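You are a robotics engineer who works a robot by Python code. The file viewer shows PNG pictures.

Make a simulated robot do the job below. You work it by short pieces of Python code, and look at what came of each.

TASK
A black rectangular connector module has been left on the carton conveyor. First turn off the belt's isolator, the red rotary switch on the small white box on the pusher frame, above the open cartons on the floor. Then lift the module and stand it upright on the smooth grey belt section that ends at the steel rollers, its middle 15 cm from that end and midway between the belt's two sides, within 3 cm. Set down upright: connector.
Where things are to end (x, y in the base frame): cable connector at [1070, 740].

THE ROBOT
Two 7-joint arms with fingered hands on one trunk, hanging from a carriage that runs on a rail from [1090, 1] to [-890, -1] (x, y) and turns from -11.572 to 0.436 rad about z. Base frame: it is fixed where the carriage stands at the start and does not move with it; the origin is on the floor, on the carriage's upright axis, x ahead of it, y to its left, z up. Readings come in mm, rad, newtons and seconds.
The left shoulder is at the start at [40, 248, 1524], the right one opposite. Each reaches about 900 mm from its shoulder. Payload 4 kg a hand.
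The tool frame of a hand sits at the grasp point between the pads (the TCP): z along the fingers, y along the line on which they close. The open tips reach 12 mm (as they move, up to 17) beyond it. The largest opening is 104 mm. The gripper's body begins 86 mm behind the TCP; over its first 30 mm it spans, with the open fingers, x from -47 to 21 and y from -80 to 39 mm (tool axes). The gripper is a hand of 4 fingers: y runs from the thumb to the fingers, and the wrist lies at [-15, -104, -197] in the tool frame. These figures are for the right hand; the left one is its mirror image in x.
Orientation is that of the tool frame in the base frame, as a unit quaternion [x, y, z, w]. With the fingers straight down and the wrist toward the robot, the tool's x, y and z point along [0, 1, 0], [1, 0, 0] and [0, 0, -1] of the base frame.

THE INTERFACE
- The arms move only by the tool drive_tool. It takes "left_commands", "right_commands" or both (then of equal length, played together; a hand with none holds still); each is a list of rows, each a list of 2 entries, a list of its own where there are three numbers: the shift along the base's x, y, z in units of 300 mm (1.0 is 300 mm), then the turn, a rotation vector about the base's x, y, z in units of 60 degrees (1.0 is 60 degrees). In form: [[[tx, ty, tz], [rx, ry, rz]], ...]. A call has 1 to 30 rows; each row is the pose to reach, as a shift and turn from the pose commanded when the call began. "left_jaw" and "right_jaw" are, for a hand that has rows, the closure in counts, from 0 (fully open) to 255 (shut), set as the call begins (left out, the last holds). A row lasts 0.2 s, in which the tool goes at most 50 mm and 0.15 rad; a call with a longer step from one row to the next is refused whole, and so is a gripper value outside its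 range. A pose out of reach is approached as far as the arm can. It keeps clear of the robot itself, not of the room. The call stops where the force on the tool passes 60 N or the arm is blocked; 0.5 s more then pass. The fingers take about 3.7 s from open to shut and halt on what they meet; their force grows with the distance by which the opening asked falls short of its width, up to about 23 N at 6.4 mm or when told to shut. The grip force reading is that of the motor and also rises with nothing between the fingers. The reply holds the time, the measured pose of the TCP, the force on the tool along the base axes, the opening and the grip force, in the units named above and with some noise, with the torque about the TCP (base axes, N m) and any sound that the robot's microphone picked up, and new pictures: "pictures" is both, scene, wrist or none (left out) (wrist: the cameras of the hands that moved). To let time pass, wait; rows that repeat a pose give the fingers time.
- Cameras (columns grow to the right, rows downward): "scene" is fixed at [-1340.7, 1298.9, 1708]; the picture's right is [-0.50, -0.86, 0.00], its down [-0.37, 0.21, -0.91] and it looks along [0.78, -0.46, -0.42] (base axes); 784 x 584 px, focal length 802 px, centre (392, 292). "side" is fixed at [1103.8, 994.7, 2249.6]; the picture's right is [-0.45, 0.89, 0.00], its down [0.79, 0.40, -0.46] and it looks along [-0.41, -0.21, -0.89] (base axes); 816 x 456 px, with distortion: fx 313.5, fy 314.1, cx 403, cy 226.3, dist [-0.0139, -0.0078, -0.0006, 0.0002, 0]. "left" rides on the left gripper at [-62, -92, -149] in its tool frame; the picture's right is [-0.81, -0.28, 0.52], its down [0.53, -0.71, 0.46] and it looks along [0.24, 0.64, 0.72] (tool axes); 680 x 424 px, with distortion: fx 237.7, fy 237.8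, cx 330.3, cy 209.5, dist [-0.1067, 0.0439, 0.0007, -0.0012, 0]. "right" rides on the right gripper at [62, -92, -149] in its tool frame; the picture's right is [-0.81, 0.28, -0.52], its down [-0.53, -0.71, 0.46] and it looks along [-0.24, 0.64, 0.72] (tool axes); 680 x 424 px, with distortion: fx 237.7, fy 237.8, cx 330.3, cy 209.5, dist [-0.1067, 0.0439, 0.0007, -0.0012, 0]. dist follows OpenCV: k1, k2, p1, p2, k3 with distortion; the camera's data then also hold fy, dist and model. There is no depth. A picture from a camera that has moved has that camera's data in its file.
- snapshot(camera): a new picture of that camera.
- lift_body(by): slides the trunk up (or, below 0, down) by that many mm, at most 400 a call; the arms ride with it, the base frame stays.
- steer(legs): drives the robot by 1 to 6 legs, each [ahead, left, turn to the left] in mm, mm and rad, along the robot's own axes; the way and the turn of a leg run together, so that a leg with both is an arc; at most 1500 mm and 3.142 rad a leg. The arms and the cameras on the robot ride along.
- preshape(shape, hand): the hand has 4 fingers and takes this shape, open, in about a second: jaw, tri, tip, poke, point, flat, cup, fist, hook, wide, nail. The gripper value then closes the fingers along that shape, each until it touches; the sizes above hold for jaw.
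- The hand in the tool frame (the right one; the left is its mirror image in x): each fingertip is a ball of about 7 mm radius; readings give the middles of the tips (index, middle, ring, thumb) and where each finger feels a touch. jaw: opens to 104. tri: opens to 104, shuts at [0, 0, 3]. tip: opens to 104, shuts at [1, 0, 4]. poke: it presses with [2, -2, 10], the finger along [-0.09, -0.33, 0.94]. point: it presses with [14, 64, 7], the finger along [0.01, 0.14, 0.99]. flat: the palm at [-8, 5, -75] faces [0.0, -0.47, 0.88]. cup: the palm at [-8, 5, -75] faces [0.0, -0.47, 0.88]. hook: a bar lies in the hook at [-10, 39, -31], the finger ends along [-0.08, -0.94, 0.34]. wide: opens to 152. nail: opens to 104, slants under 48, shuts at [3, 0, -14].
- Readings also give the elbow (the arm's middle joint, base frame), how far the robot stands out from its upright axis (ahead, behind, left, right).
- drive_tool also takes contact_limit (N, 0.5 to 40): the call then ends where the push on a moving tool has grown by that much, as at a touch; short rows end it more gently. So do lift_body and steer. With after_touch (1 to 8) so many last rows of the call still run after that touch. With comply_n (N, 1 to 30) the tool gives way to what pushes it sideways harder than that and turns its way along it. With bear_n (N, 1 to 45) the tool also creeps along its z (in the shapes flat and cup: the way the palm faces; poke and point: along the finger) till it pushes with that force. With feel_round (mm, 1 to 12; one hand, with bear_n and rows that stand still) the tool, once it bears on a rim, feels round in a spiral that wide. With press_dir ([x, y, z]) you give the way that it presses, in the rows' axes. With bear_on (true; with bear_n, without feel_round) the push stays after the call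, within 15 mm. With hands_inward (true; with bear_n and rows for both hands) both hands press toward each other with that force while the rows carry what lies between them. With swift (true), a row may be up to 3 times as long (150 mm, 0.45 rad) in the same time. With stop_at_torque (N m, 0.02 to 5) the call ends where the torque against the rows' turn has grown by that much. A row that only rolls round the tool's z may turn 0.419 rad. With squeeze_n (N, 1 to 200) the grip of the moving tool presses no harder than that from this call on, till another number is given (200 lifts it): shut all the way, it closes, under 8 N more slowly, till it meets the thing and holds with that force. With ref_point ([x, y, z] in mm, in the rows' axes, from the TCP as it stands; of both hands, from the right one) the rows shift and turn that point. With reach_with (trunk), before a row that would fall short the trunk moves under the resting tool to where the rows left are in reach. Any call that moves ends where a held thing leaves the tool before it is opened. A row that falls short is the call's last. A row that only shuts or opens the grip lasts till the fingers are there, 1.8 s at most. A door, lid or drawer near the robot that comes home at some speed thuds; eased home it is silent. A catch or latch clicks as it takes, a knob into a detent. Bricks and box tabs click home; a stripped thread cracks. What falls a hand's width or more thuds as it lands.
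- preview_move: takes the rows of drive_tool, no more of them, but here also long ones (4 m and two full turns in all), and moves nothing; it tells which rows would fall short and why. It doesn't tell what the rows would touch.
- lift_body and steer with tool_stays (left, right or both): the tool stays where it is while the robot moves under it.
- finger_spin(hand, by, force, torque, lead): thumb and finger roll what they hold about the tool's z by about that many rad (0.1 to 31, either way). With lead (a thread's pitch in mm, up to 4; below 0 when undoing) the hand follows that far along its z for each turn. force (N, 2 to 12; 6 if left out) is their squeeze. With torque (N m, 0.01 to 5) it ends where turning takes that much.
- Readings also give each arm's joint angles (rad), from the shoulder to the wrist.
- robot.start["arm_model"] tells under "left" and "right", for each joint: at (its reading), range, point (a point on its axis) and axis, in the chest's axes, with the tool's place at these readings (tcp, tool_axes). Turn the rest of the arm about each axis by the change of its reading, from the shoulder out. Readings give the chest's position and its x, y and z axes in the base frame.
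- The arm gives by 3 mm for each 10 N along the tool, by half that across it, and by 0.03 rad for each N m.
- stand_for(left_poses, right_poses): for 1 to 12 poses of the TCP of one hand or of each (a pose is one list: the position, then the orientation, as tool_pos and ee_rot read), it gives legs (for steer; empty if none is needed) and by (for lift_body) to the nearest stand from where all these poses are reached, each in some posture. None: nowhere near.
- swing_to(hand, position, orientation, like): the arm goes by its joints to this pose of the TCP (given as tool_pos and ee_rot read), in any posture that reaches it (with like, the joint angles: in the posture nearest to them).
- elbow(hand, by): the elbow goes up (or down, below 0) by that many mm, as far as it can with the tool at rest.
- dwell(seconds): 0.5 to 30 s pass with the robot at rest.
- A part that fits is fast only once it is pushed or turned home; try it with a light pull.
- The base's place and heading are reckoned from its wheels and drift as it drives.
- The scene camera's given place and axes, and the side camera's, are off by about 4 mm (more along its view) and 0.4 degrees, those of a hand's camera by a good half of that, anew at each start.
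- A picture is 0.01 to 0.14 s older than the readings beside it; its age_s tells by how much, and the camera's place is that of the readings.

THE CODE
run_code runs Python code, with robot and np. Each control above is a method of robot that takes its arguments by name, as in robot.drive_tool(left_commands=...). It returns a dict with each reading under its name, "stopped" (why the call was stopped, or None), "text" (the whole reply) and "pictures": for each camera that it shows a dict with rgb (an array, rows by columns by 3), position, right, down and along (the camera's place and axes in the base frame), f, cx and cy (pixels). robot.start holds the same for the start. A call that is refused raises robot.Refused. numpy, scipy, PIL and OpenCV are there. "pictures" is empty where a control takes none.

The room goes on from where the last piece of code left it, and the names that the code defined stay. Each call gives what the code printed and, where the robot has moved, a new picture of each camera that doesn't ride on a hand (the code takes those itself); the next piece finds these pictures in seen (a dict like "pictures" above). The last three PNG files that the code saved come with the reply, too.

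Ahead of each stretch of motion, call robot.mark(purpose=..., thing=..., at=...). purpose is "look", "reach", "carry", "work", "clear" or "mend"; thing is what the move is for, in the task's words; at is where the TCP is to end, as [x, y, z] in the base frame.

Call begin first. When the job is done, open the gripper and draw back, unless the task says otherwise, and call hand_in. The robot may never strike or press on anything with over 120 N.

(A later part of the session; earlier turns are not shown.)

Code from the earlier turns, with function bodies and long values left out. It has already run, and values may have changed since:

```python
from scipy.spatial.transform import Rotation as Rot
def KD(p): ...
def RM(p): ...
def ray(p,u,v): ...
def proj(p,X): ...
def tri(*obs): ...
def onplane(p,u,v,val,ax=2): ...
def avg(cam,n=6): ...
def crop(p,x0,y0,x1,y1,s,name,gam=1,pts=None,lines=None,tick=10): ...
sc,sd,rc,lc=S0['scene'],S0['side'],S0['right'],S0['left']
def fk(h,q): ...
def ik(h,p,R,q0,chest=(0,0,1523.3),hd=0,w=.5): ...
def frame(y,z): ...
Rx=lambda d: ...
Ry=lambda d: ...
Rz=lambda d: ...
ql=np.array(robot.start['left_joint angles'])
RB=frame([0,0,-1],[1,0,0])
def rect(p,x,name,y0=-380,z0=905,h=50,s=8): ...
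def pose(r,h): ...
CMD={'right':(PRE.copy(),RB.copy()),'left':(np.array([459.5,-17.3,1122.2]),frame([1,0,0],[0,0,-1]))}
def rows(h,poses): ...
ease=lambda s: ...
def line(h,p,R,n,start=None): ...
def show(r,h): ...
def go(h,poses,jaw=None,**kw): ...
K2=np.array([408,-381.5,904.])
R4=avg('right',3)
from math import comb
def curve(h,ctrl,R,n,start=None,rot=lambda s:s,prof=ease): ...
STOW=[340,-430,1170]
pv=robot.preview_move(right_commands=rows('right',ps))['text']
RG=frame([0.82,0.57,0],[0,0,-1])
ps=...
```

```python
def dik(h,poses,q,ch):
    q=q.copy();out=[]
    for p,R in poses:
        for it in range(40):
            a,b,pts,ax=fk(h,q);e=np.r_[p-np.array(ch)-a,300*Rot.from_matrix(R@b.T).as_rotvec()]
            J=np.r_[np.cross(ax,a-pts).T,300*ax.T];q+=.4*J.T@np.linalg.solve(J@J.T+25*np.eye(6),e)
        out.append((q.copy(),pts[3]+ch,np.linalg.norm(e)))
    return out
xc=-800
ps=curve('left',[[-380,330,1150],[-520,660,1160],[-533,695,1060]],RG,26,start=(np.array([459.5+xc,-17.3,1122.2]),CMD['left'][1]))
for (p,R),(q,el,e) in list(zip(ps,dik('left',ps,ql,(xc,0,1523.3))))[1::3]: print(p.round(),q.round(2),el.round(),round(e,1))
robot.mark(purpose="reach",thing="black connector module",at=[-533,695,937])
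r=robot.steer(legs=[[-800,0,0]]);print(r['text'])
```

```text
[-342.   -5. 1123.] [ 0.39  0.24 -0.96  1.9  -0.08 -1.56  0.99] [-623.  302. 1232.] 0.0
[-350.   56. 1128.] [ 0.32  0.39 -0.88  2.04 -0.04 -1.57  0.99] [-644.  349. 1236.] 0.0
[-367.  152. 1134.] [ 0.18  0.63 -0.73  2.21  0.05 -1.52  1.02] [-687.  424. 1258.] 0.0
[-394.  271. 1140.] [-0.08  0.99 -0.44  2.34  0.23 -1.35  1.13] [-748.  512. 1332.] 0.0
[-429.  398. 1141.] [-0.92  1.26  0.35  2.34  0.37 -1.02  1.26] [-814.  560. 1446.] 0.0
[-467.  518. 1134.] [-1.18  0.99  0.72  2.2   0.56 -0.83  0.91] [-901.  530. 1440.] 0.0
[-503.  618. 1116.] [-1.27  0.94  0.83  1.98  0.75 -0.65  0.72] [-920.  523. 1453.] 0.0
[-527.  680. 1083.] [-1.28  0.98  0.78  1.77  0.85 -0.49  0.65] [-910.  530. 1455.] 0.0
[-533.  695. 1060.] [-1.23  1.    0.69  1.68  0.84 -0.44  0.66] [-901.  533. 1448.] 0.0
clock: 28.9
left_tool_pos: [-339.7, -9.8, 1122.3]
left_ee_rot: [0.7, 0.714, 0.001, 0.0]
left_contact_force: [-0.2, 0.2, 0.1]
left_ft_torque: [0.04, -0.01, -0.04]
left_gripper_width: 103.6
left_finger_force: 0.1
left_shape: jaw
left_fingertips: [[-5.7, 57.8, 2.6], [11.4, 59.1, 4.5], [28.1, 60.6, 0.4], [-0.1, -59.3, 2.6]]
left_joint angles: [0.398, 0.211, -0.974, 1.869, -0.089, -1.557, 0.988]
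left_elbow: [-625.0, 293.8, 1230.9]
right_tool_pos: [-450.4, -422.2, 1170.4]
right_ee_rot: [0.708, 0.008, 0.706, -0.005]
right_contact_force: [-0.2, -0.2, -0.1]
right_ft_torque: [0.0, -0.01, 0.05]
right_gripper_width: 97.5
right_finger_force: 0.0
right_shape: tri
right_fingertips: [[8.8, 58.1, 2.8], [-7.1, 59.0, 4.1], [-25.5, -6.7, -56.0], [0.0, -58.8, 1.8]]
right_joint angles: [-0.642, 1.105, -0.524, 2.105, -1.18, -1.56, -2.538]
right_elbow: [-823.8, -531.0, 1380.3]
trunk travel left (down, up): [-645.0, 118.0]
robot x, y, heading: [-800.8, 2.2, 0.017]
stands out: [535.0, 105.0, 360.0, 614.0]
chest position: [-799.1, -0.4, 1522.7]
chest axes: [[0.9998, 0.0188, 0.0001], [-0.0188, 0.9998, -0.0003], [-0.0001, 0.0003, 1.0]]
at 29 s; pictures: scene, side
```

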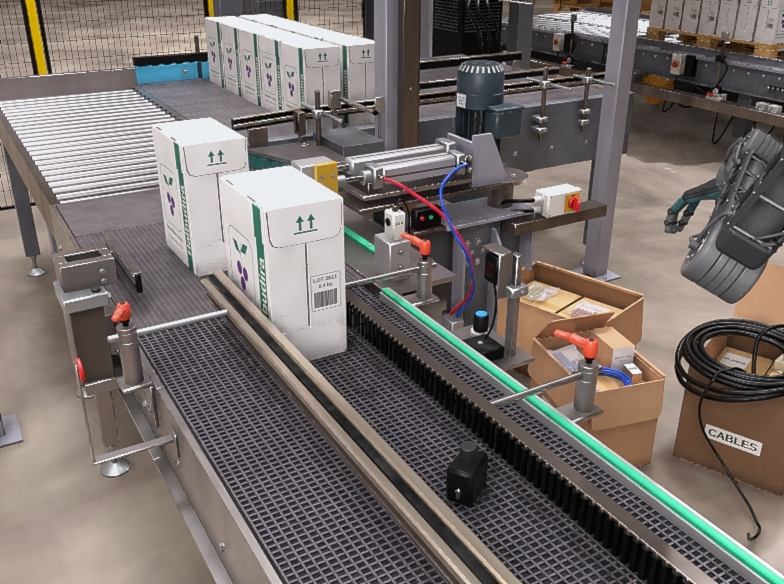

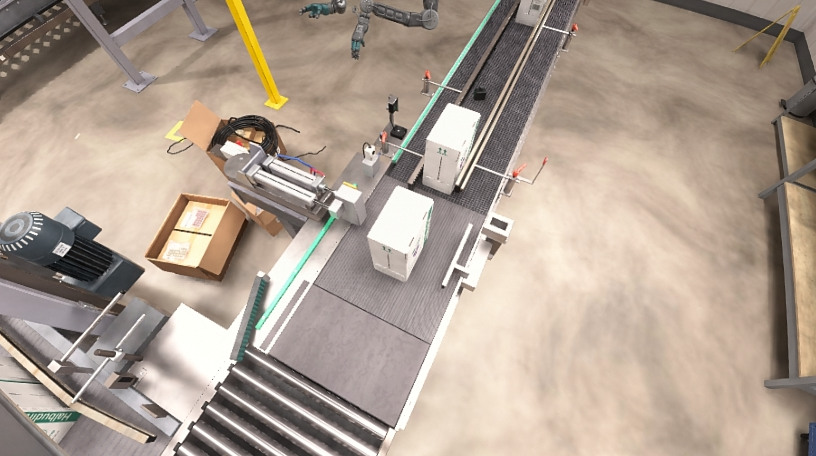

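```python
CMD['left']=pose(r,'left');CMD['right']=pose(r,'right')
ch=(-799,0,1523)
for ctrl,rot in (([[-260,300,1150],[-440,690,1170],[-533,695,1060]],lambda s:s),([[-260,300,1150],[-440,690,1170],[-533,695,1060]],lambda s:min(1,1.5*s)),([[-200,300,1150],[-380,700,1170],[-533,695,1060]],lambda s:s)):
    ps=curve('left',ctrl,RG,27,rot=rot)
    print(max(np.linalg.norm(a[0]-b[0]) for a,b in zip(ps[:-1],ps[1:])))
    for (p,R),(q,el,e) in list(zip(ps,dik('left',ps,ql,ch)))[5::3]: print(p.round(),q.round(2),el.round(),round(e,1))
    print(robot.preview_move(left_commands=rows('left',ps))['text'])
```

```text
43.93515024749425
[-323.   88. 1130.] [ 0.33  0.43 -0.82  2.01  0.01 -1.54  0.97] [-639.  363. 1242.] 0.0
[-321.  193. 1138.] [ 0.23  0.66 -0.63  2.11  0.15 -1.46  0.96] [-674.  433. 1268.] 0.0
[-335.  317. 1143.] [ 0.01  0.95 -0.36  2.17  0.35 -1.29  1.  ] [-728.  507. 1327.] 0.0
[-367.  444. 1143.] [-0.55  1.23  0.15  2.13  0.53 -1.    1.06] [-787.  556. 1418.] 0.0
[-414.  559. 1134.] [-0.89  1.04  0.58  2.    0.68 -0.87  0.76] [-858.  537. 1410.] 0.0
[-467.  647. 1113.] [-1.01  0.95  0.72  1.84  0.82 -0.73  0.55] [-893.  524. 1411.] 0.0
[-515.  690. 1079.] [-1.05  0.9   0.72  1.71  0.89 -0.6   0.45] [-910.  514. 1410.] 0.0
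[-533.  695. 1060.] [-1.05  0.87  0.69  1.68  0.88 -0.56  0.44] [-916.  509. 1405.] 0.0
every row is in reach
left fingertips at the last pose, as now bent (base frame): [[-482.0, 723.0, 1056.0], [-491.0, 737.0, 1055.0], [-499.0, 752.0, 1059.0], [-581.0, 661.0, 1058.0]]
43.93515024749425
[-323.   88. 1130.] [ 0.33  0.42 -0.82  2.01 -0.01 -1.56  0.99] [-639.  359. 1241.] 0.0
[-321.  193. 1138.] [ 0.23  0.63 -0.63  2.11  0.11 -1.52  1.01] [-672.  423. 1262.] 0.0
[-335.  317. 1143.] [ 0.02  0.89 -0.36  2.17  0.27 -1.4   1.07] [-725.  493. 1310.] 0.0
[-367.  444. 1143.] [-0.41  1.12  0.07  2.14  0.44 -1.18  1.15] [-787.  541. 1382.] 0.0
[-414.  559. 1134.] [-0.8   1.01  0.52  2.02  0.56 -0.99  0.92] [-855.  531. 1392.] 0.0
[-467.  647. 1113.] [-0.96  0.92  0.7   1.85  0.74 -0.79  0.64] [-893.  519. 1400.] 0.0
[-515.  690. 1079.] [-1.03  0.88  0.72  1.72  0.86 -0.63  0.47] [-910.  512. 1405.] 0.0
[-533.  695. 1060.] [-1.04  0.86  0.69  1.68  0.88 -0.56  0.43] [-916.  507. 1403.] 0.0
every row is in reach
left fingertips at the last pose, as now bent (base frame): [[-482.0, 723.0, 1056.0], [-491.0, 737.0, 1055.0], [-499.0, 752.0, 1059.0], [-581.0, 661.0, 1058.0]]
45.94329913162725
[-306.   89. 1131.] [ 0.36  0.41 -0.8   1.96  0.03 -1.52  0.95] [-630.  358. 1245.] 0.0
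[-291.  197. 1138.] [ 0.29  0.62 -0.62  2.02  0.18 -1.44  0.92] [-656.  423. 1268.] 0.0
[-296.  327. 1143.] [ 0.13  0.89 -0.38  2.04  0.38 -1.28  0.91] [-704.  493. 1315.] 0.0
[-327.  461. 1143.] [-0.25  1.17 -0.03  1.99  0.58 -1.02  0.93] [-761.  547. 1392.] 0.0
[-381.  579. 1132.] [-0.72  1.11  0.46  1.87  0.73 -0.86  0.72] [-826.  545. 1406.] 0.0
[-449.  661. 1108.] [-0.9   0.98  0.66  1.75  0.85 -0.74  0.5 ] [-874.  527. 1400.] 0.0
[-510.  693. 1076.] [-0.98  0.88  0.7   1.69  0.89 -0.63  0.4 ] [-906.  510. 1396.] 0.0
[-533.  695. 1060.] [-1.    0.83  0.69  1.68  0.88 -0.59  0.38] [-918.  501. 1393.] 0.0
every row is in reach
left fingertips at the last pose, as now bent (base frame): [[-482.0, 723.0, 1056.0], [-491.0, 737.0, 1055.0], [-499.0, 752.0, 1059.0], [-581.0, 661.0, 1058.0]]
at 33 s; pictures: scene, side
```

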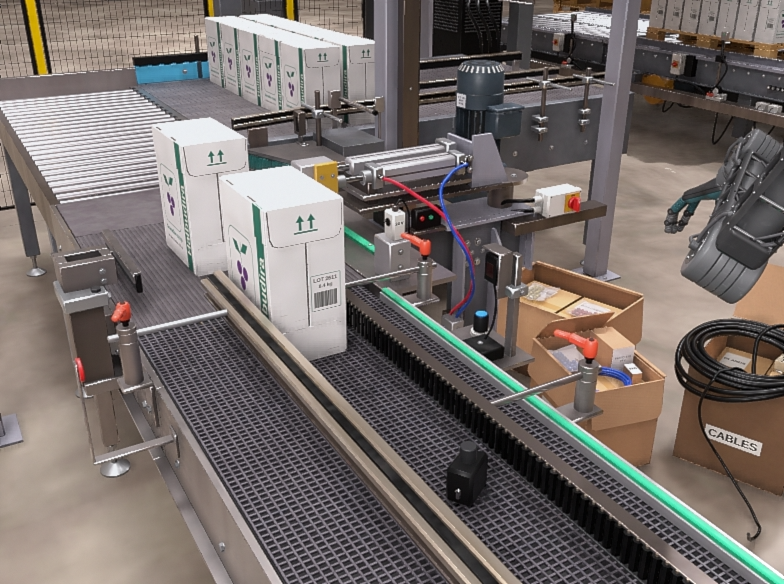

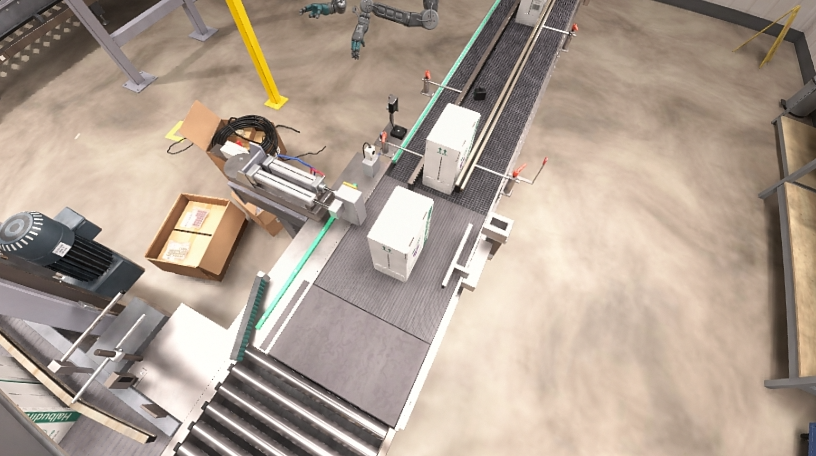

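```python
robot.preshape(shape='tri',hand='left')
ps=curve('left',[[-260,300,1150],[-450,690,1190],[-533,695,1030]],RG,27,rot=lambda s:min(1,1.3*s))
r=go('left',ps,jaw=45)
L1=avg('left',3);SC1=avg('scene',3)
p,R=pose(r,'left');T=np.array(r['left_fingertips'])@R.T+p
crop(L1,0,0,680,424,2,'a.png',tick=40,pts=[[-533,695,982]])
u,v=proj(L1,[-533,695,950])[0].astype(int)
crop(L1,u-70,v-70,u+70,min(424,v+70),7,'b.png',gam=.6)
crop(SC1,380,330,560,520,5,'c.png',gam=.7,pts=T)
```

```text
stopped: None clock 41.8
left_tool_pos: [-532.1, 695.0, 1028.3]
left_ee_rot: [0.463, 0.886, 0.0, 0.001]
left_contact_force: [0.0, -0.6, -0.1]
left_ft_torque: [0.02, 0.0, -0.01]
left_gripper_width: 83.9
left_finger_force: 0.1
left_shape: tri
left_fingertips: [[-8.2, 50.7, 3.7], [8.5, 49.5, 3.6], [24.7, -7.0, -55.1], [-0.7, -51.0, 2.4]]
left_joint angles: [-0.859, 0.81, 0.588, 1.599, 0.848, -0.581, 0.328]
left_elbow: [-913.0, 493.9, 1364.4]
left joints allow a turn about the tool's z of: [0.175, -3.491]
trunk travel left (down, up): [-645.0, 118.0]
robot x, y, heading: [-801.2, 2.3, 0.017]
stands out: [353.0, 175.0, 746.0, 614.0]
chest position: [-798.4, -1.0, 1522.4]
at 45 s; pictures: scene, side, a.png, b.png, c.png
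```

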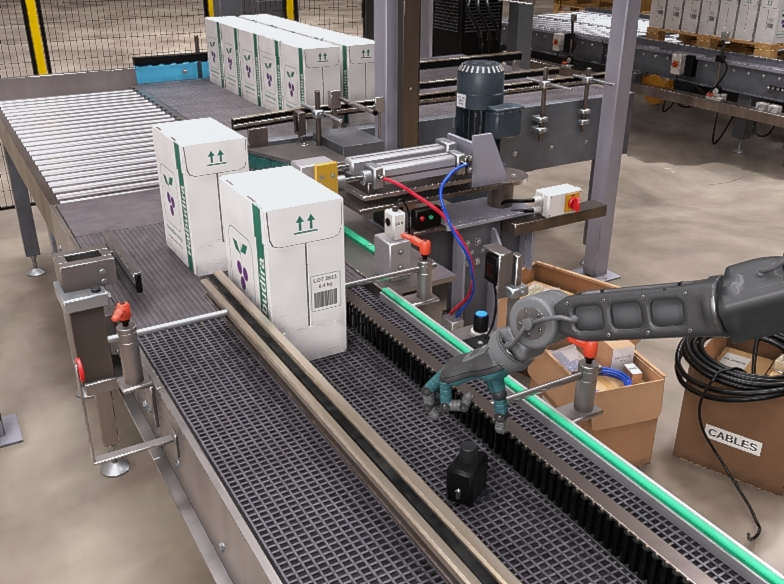

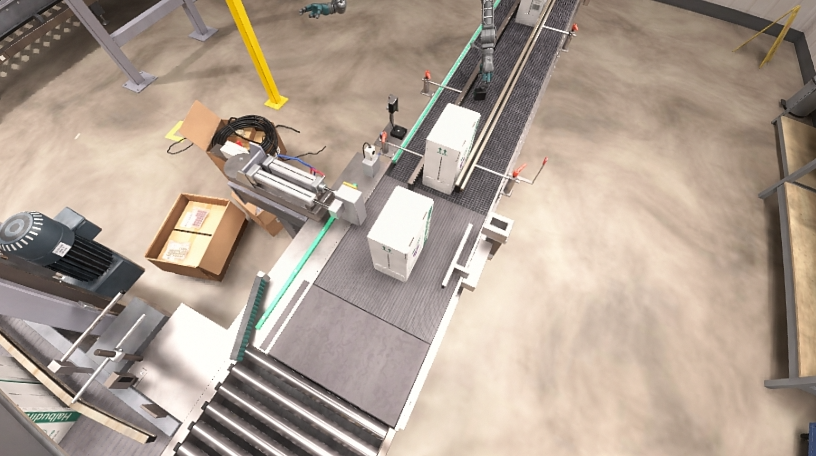

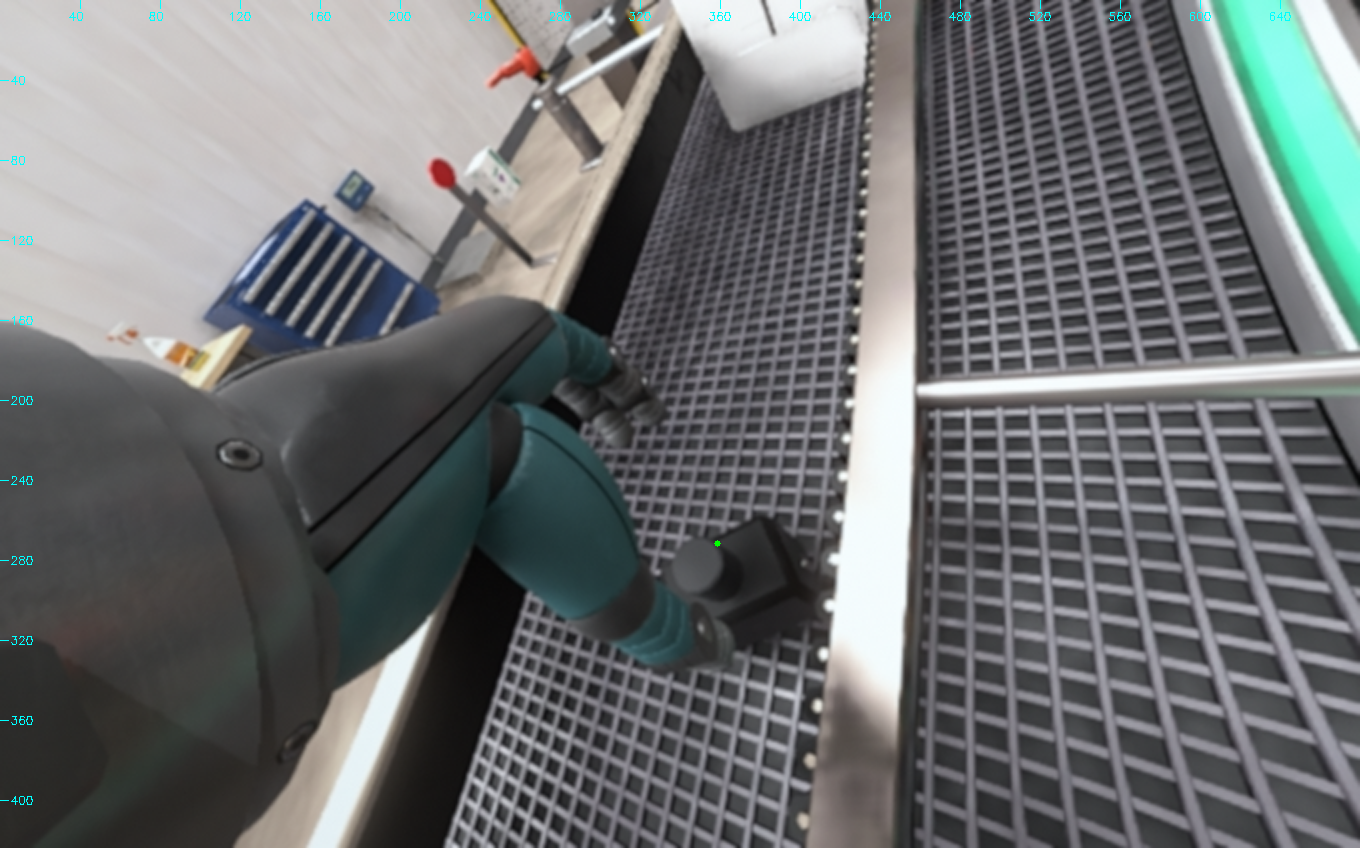

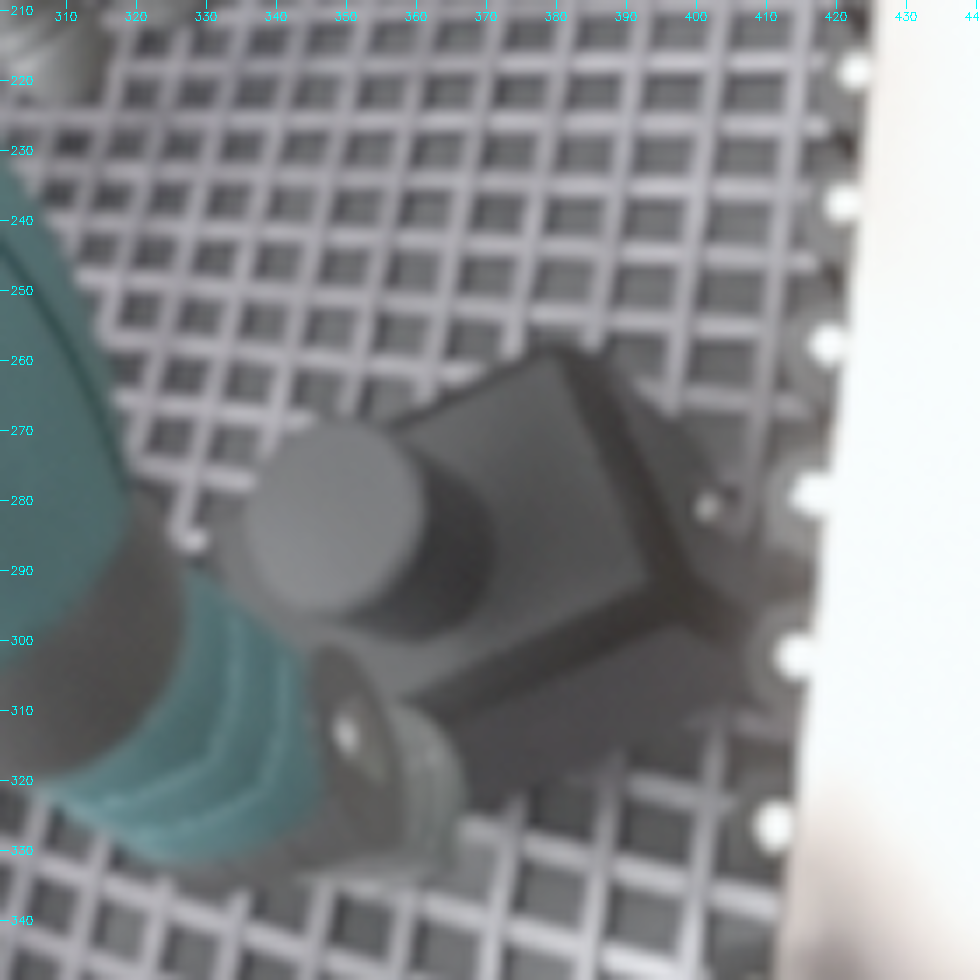

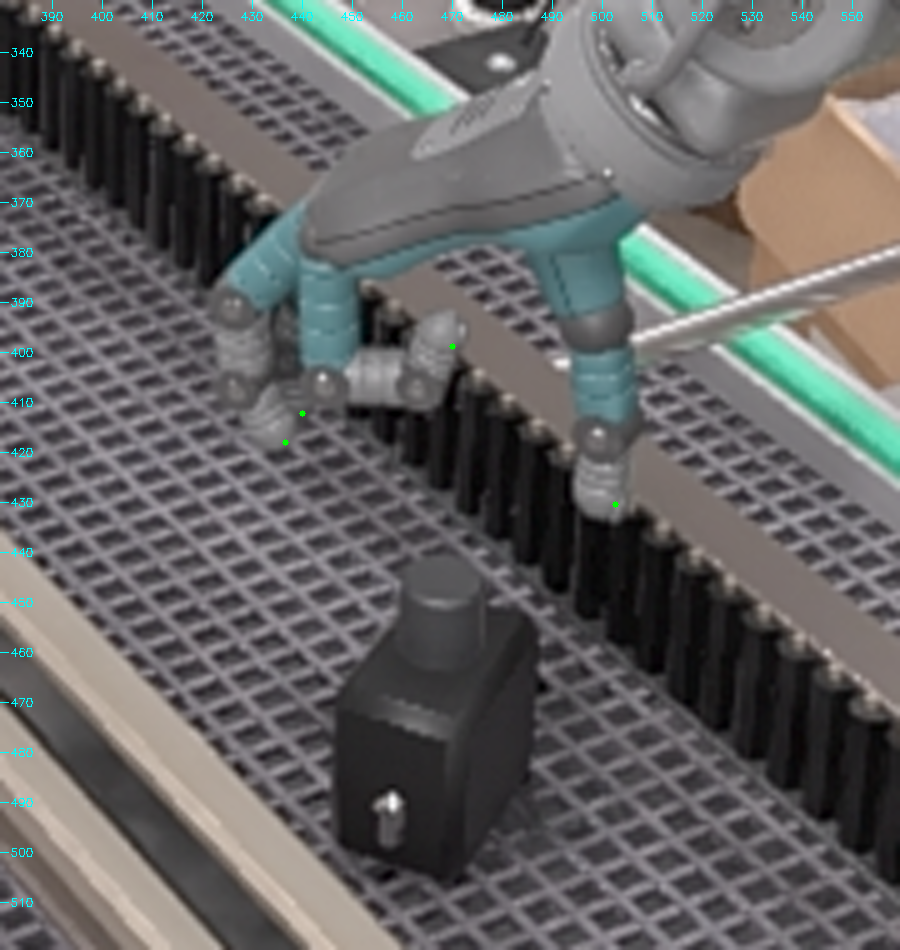

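```python
off=np.array([2,3.])
G,e=tri((sc,*(np.array([468,445.5])+off)),(L1,348.5,282.3));print('gland',G,e)
print('corner',tri((sc,*(np.array([484,452.7])+off)),(L1,393.5,291.5)))
for z in (955,960):
    Q=np.array([onplane(L1,*q,z) for q in [(358,271),(379.5,260.5),(393.5,291.5),(358,308)]]);print(z,Q[:,:2].round(1).tolist())
    d=np.diff(Q[:,:2],axis=0);print(np.degrees(np.arctan2(d[:,1],d[:,0])),np.linalg.norm(d,axis=1))
for z in (898,900,903):print(z,[onplane(sc,*(np.array(q)+off),z).round(0).tolist() for q in [(446,499),(470.5,506.5),(486,484)]])
# ring finger knuckles in tool frame (on plane tool x=33)
for q in [(444.5,406),(463,407),(444.5,412),(463,412)]:
    o,d=ray(sc,*(np.array(q)+off));o=R.T@(o-p);d=R.T@d;print(o+d*((32 if q[1]<410 else 27)-o[0])/d[0])
def boxl(c,yaw,a=32,b=20,z0=900,z1=958):
    y=np.array([np.cos(yaw),np.sin(yaw),0]);x=np.array([-y[1],y[0],0]);c=np.array([c[0],c[1],0])
    cs=[c+i*a*x+j*b*y for i,j in((1,1),(1,-1),(-1,-1),(-1,1),(1,1))]
    return [[k+[0,0,z] for k in cs] for z in (z0,z1)]+[[k+[0,0,z0],k+[0,0,z1]] for k in cs]
crop(L1,300,230,440,350,7,'a.png',gam=.6,lines=boxl(G,np.radians(33)))
sc2=dict(SC1);sc2['cx']-=2;sc2['cy']-=3
crop(sc2,435,430,505,515,10,'b.png',gam=.55,lines=boxl(G,np.radians(33)))
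```

```text
gland [-544.323  700.008  987.303] [0.9, 0.9]
corner (array([-542.379,  667.327,  960.84 ]), [1.0, 1.0])
955 [[-527.4, 709.3], [-514.2, 687.7], [-542.3, 668.7], [-563.3, 701.2]]
[ -58.553 -146.028  122.751] [25.373 33.989 38.729]
960 [[-528.4, 706.7], [-515.5, 685.5], [-543.0, 666.9], [-563.5, 698.8]]
[ -58.553 -146.028  122.751] [24.802 33.224 37.857]
898 [[-539.0, 734.0, 898.0], [-572.0, 712.0, 898.0], [-541.0, 660.0, 898.0]]
900 [[-541.0, 735.0, 900.0], [-574.0, 713.0, 900.0], [-543.0, 661.0, 900.0]]
903 [[-544.0, 738.0, 903.0], [-577.0, 715.0, 903.0], [-546.0, 664.0, 903.0]]
[ 32.     25.474 -33.113]
[ 32.     -2.826 -39.31 ]
[ 27.     27.014 -19.269]
[ 27.     -1.469 -27.345]
at 45 s; pictures: a.png, b.png
```

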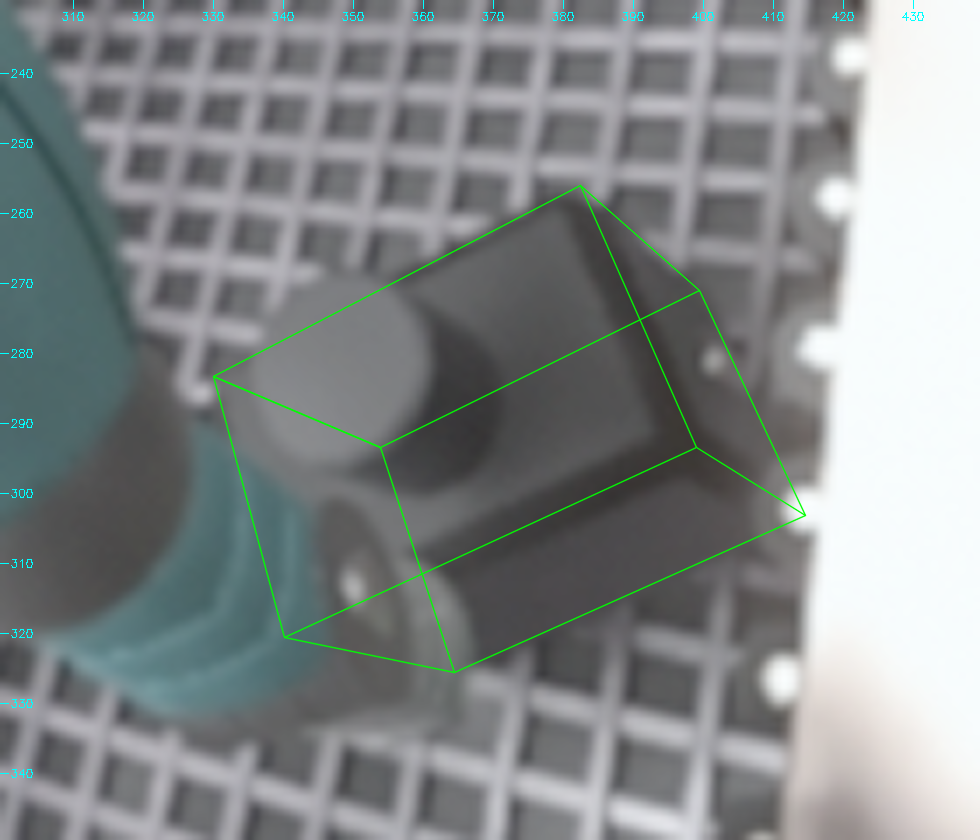

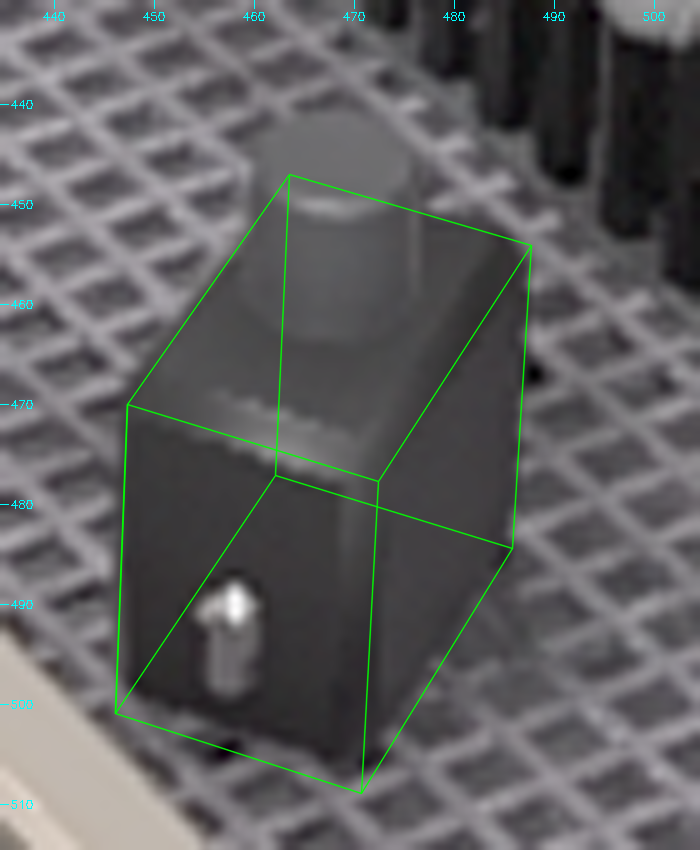

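```python
RG=frame([np.cos(np.radians(33)),np.sin(np.radians(33)),0],[0,0,-1])
GP=np.array([-545,701,945.])
robot.mark(purpose="reach",thing="black connector module",at=GP.tolist())
r=go('left',curve('left',[[-545,701,1000],GP],RG,7),jaw=80)
if r['stopped'] is None and np.linalg.norm(r['left_contact_force'])<3:
    r=go('left',[(GP,RG)],jaw=255,squeeze_n=18)
L2=avg('left',3);SC2=avg('scene',3)
crop(L2,240,150,460,350,5,'a.png',gam=.6)
crop(SC2,380,350,560,540,5,'b.png',gam=.7)
```

```text
stopped: None clock 47.1
left_tool_pos: [-545.7, 700.7, 943.9]
left_ee_rot: [0.478, 0.879, -0.003, 0.0]
left_contact_force: [0.1, -0.1, 0.2]
left_ft_torque: [0.02, -0.01, -0.02]
left_gripper_width: 72.3
left_finger_force: 0.1
left_shape: tri
left_fingertips: [[-9.4, 43.3, 4.0], [9.0, 41.7, 3.9], [24.7, -7.0, -55.1], [0.1, -44.2, 2.8]]
left_joint angles: [-0.695, 0.833, 0.333, 1.321, 0.976, -0.368, 0.154]
left_elbow: [-881.3, 491.1, 1343.9]
left joints allow a turn about the tool's z of: [0.0, -2.793]
trunk travel left (down, up): [-645.0, 118.0]
robot x, y, heading: [-801.2, 2.3, 0.017]
stands out: [352.0, 150.0, 752.0, 614.0]
chest position: [-798.4, -1.1, 1522.4]
stopped: None clock 49.5
left_tool_pos: [-545.7, 700.7, 943.8]
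left_ee_rot: [0.478, 0.879, -0.003, 0.0]
left_contact_force: [-0.2, 0.1, -1.1]
left_mean force: [-0.06, 0.04, -0.05]
left_ft_torque: [0.02, -0.03, 0.01]
left_gripper_width: 36.8
left_finger_force: 18.0
left_shape: tri
left_fingertips: [[-7.6, 24.8, 4.0], [8.7, 25.4, 2.8], [25.3, -6.8, -61.0], [-0.2, -28.4, 2.9]]
left_touch: [[-8.0, 21.0, 4.5], [8.9, 19.5, 3.0], -, [-0.4, -24.3, 2.7]]
left_joint angles: [-0.695, 0.831, 0.335, 1.321, 0.974, -0.368, 0.154]
left_elbow: [-883.7, 495.0, 1339.9]
left joints allow a turn about the tool's z of: [0.0, -2.793]
trunk travel left (down, up): [-645.0, 118.0]
robot x, y, heading: [-801.2, 2.3, 0.017]
stands out: [353.0, 150.0, 752.0, 614.0]
chest position: [-798.4, -1.0, 1522.4]
at 52 s; pictures: scene, side, a.png, b.png
```

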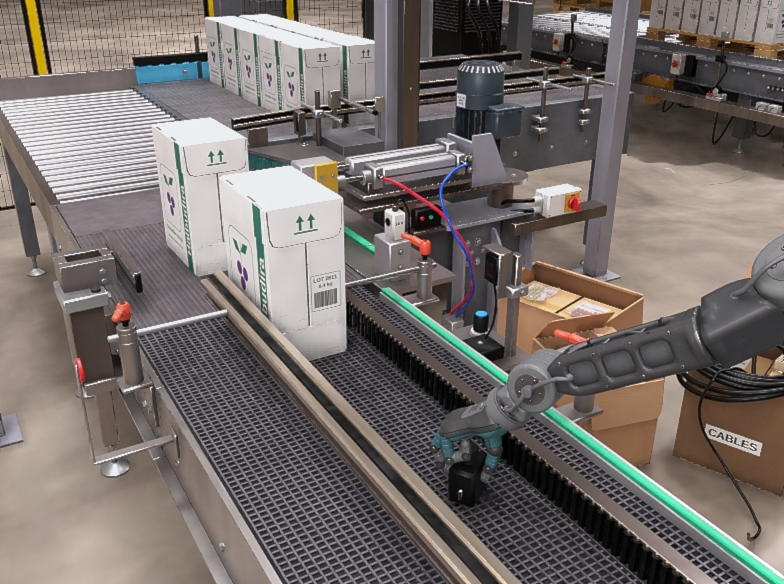

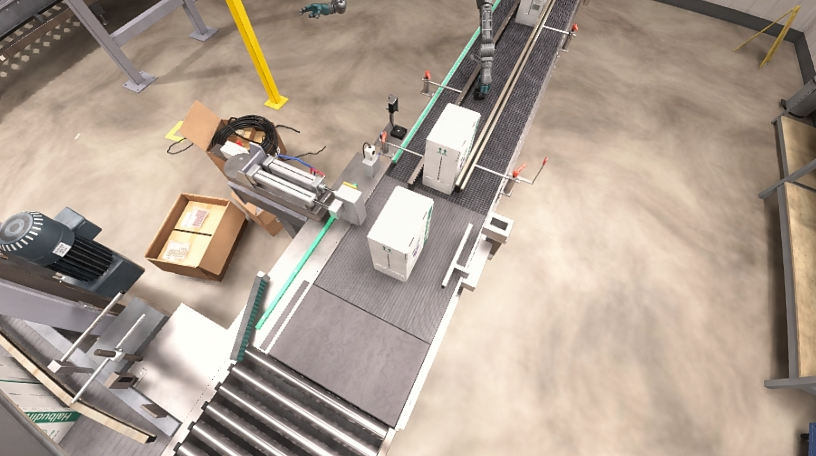

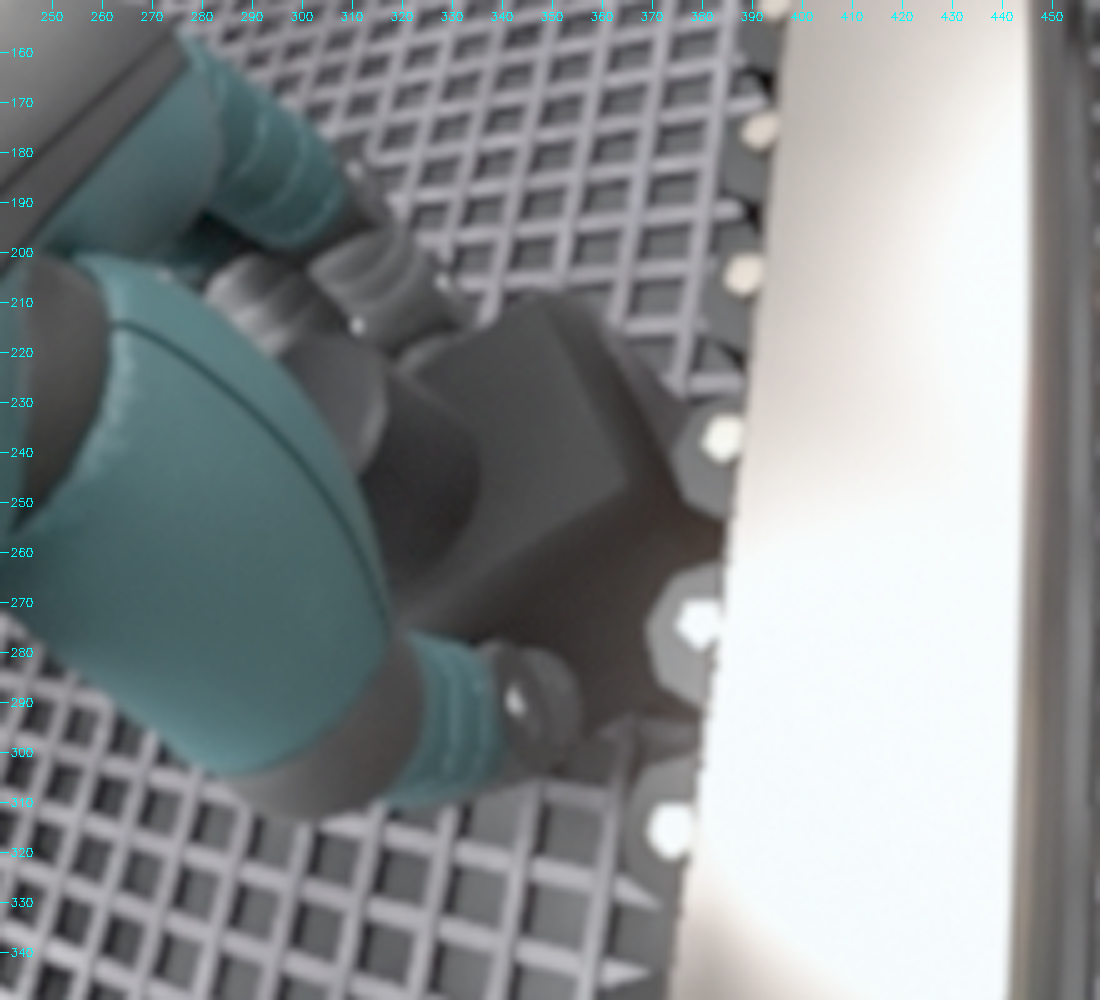

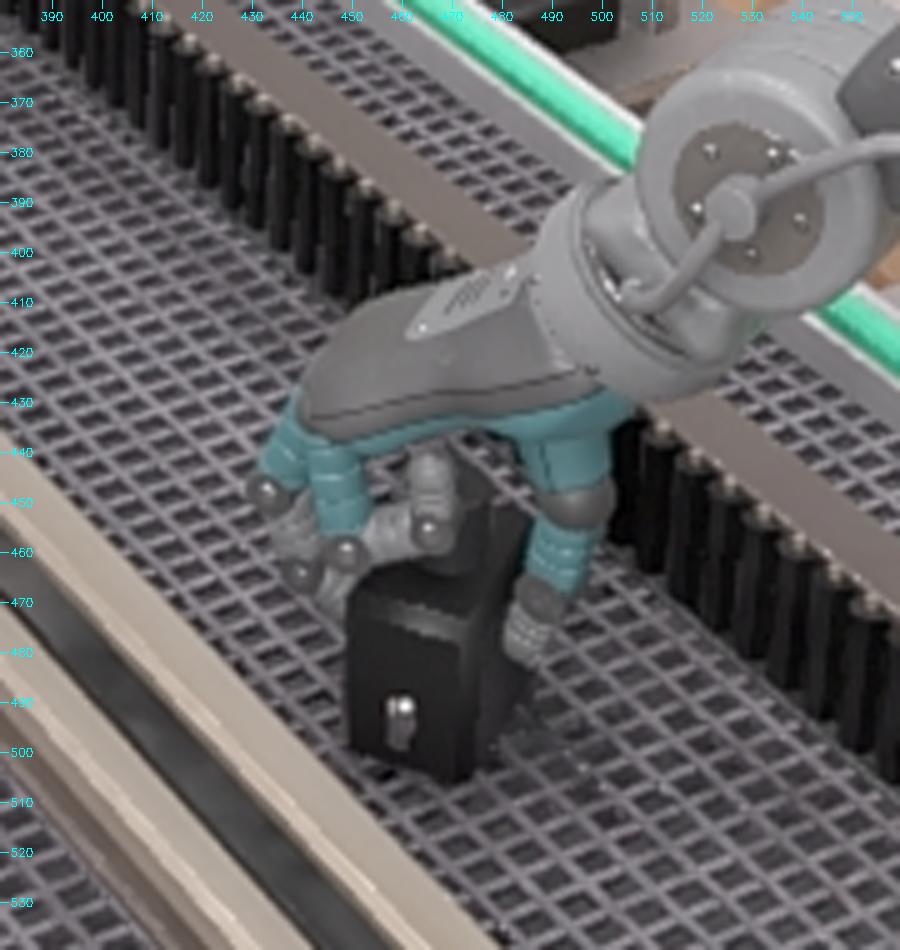

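```python
print('posts',onplane(sd,277,102,0),onplane(sd,140,82,0),onplane(sc,594,274,0))
UP=np.array([-426,738,1335.])
ps=curve('left',[[-545,701,1150],[-500,715,1300],UP],RG,16)
pv=robot.preview_move(left_commands=rows('left',ps+[(np.array([-426,738,940.]),RG)]))['text'];print(pv)
if 'every row is in reach' in pv:
    robot.mark(purpose="carry",thing="black connector module",at=[1072,738,945])
    r=go('left',ps)
    L3=avg('left',3);SC3=avg('scene',3)
    crop(L3,240,150,460,350,5,'a.png',gam=.6)
    u,v=proj(SC3,UP)[0].astype(int)
    crop(SC3,u-80,max(0,v-80),u+80,v+70,6,'b.png',gam=.7)
```

```text
posts [ -649.572 -1346.447     0.   ] [ -236.056 -2916.241     0.   ] [ 1482.914 -1578.499     0.   ]
every row is in reach
left fingertips at the last pose, as now bent (base frame): [[-400.0, 745.0, 936.0], [-410.0, 759.0, 936.0], [-443.0, 757.0, 1006.0], [-449.0, 723.0, 937.0]]
stopped: None clock 58.3
left_tool_pos: [-425.5, 736.0, 1333.3]
left_ee_rot: [0.478, 0.879, -0.003, 0.0]
left_contact_force: [-0.6, 0.3, -1.4]
left_ft_torque: [-0.01, -0.02, 0.0]
left_gripper_width: 36.1
left_finger_force: 18.3
left_shape: tri
left_fingertips: [[-7.6, 24.8, 4.0], [8.0, 24.9, 4.3], [25.2, -3.9, -65.6], [-0.2, -28.4, 2.9]]
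left_touch: [[-8.4, 21.6, 3.6], [9.6, 20.0, 3.4], -, [0.7, -22.8, 2.8]]
left_joint angles: [-0.745, 1.155, 1.086, 1.637, 1.127, -1.248, 0.243]
left_elbow: [-830.8, 556.3, 1435.3]
left joints allow a turn about the tool's z of: [1.745, -2.618]
trunk travel left (down, up): [-645.0, 118.0]
robot x, y, heading: [-801.2, 2.3, 0.017]
stands out: [440.0, 105.0, 787.0, 614.0]
chest position: [-798.4, -1.0, 1522.5]
at 61 s; pictures: scene, side, a.png, b.png
```

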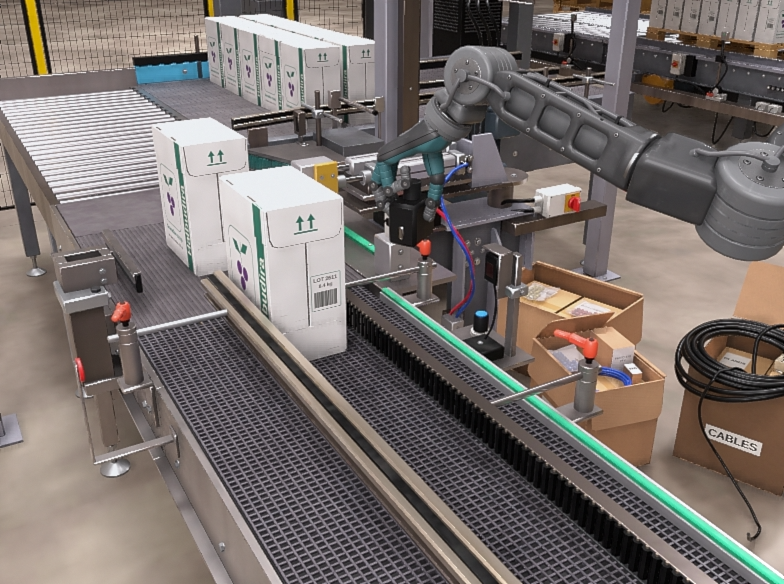

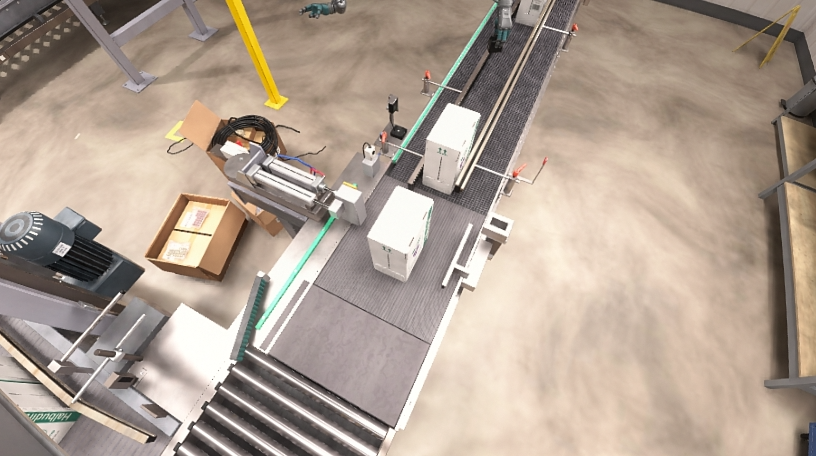

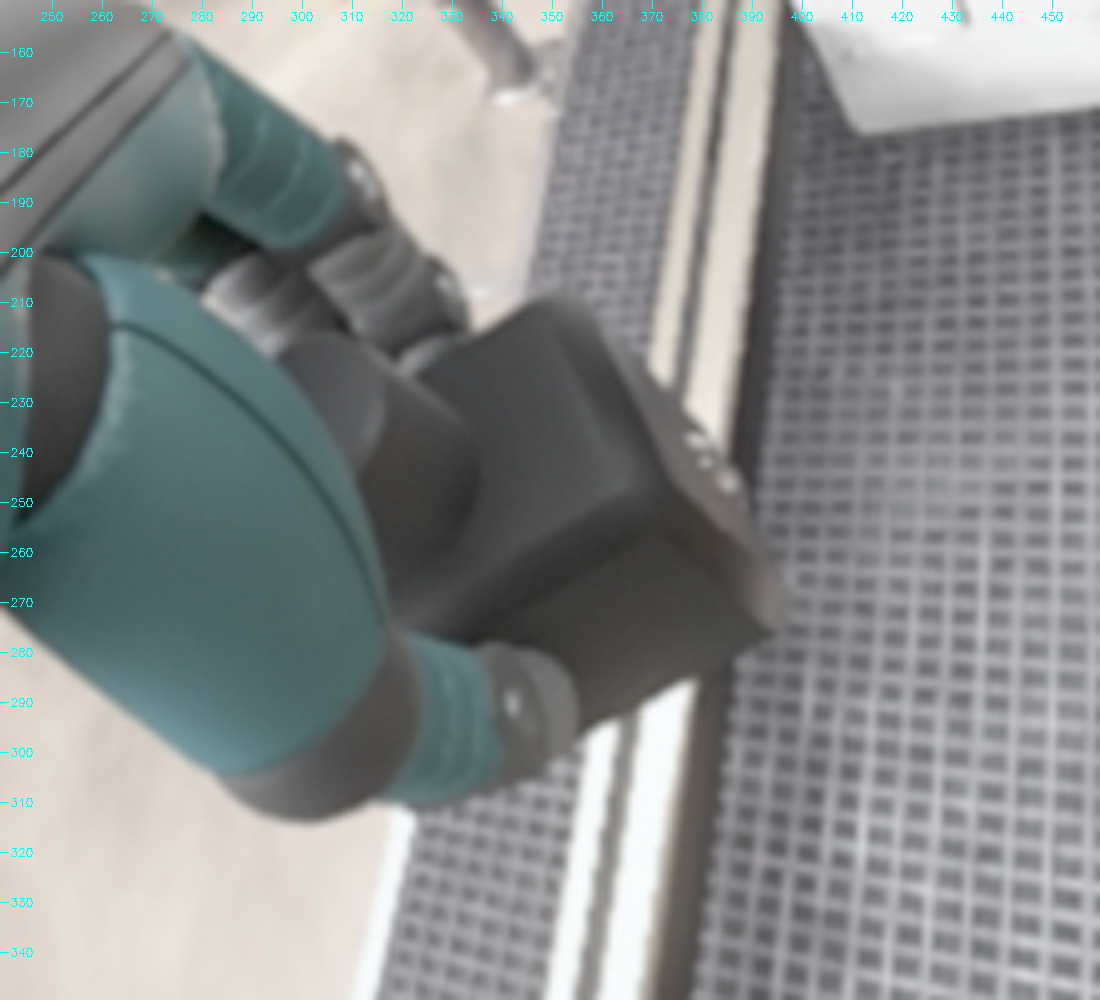

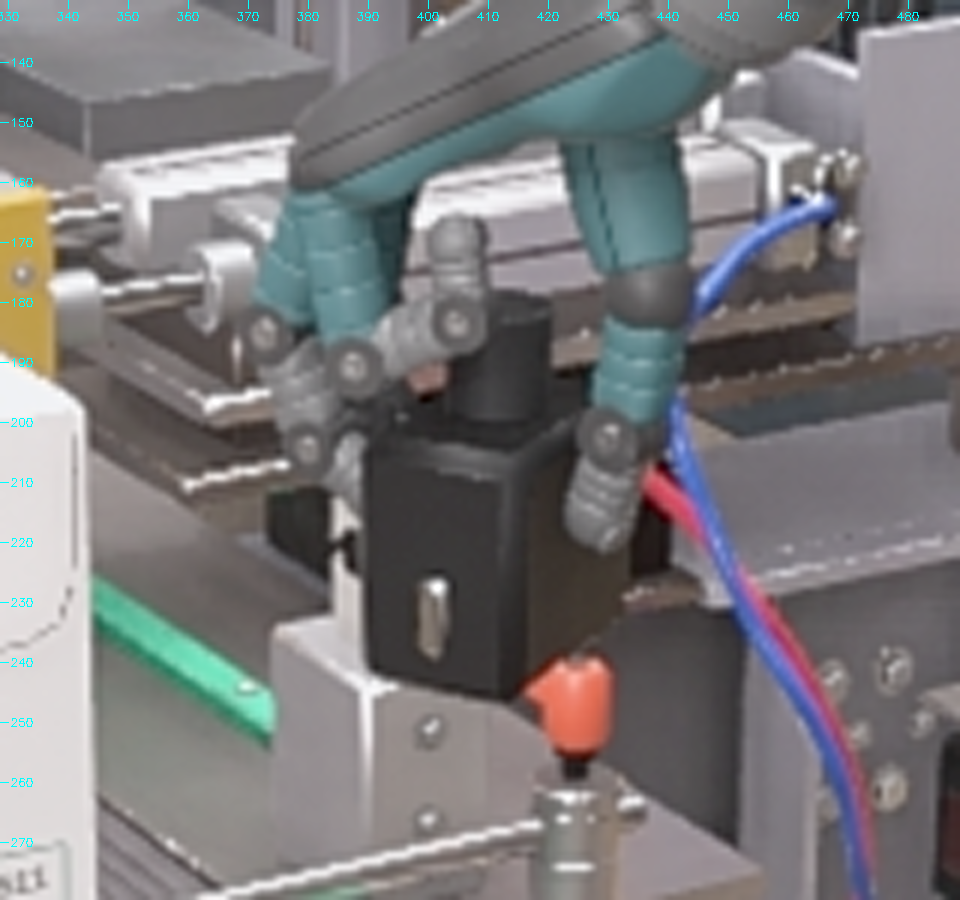

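```python
r=robot.steer(legs=[[1498,0,0]]);print(r['stopped']);print(r['text'])
CMD['left']=pose(r,'left');CMD['right']=pose(r,'right')
L4=avg('left',3);SC4=avg('scene',3);SD4=avg('side',3)
p,R=pose(r,'left');T=np.array(r['left_fingertips'])@R.T+p
Cn=[[908,447,900],[903,1016,900],[1226,1020,900],[1231,448,900],[1070,740,900]]
crop(L4,0,0,680,424,2,'a.png',tick=40,pts=Cn)
crop(SD4,230,240,450,440,5,'b.png',pts=np.r_[T,[[1070,740,900]]])
crop(SC4,80,0,240,110,7,'c.png',pts=T)
```

```text
None
clock: 70.7
left_tool_pos: [1060.1, 743.5, 1332.6]
left_ee_rot: [0.473, 0.881, -0.002, 0.0]
left_contact_force: [-0.4, -1.0, -1.4]
left_ft_torque: [-0.02, 0.01, 0.04]
left_gripper_width: 35.1
left_finger_force: 18.1
left_shape: tri
left_fingertips: [[-8.8, 25.4, 4.3], [8.0, 24.9, 4.3], [25.2, -3.9, -65.6], [0.0, -30.4, 2.7]]
left_touch: [[-8.4, 20.7, 3.8], [9.1, 19.7, 3.6], -, [-1.0, -23.5, 2.8]]
left_joint angles: [-0.745, 1.154, 1.086, 1.637, 1.127, -1.246, 0.243]
left_elbow: [659.1, 555.2, 1434.3]
right_tool_pos: [1045.1, -418.3, 1169.5]
right_ee_rot: [0.707, 0.011, 0.707, -0.009]
right_contact_force: [0.1, -0.3, -0.3]
right_ft_torque: [-0.04, -0.01, 0.04]
right_gripper_width: 97.5
right_finger_force: 0.1
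right_shape: tri
right_fingertips: [[8.8, 58.1, 2.8], [-7.1, 59.0, 4.1], [-25.5, -6.7, -56.0], [0.0, -58.8, 1.8]]
right_joint angles: [-0.644, 1.107, -0.522, 2.107, -1.178, -1.56, -2.538]
right_elbow: [675.4, -531.3, 1379.6]
trunk travel left (down, up): [-645.0, 118.0]
robot x, y, heading: [692.4, -2.2, 0.029]
stands out: [439.0, 105.0, 787.0, 614.0]
chest position: [693.7, 1.2, 1522.0]
chest axes: [[0.9996, 0.0288, 0.0], [-0.0288, 0.9996, 0.0], [0.0, 0.0, 1.0]]
at 75 s; pictures: scene, side, a.png, b.png, c.png
```

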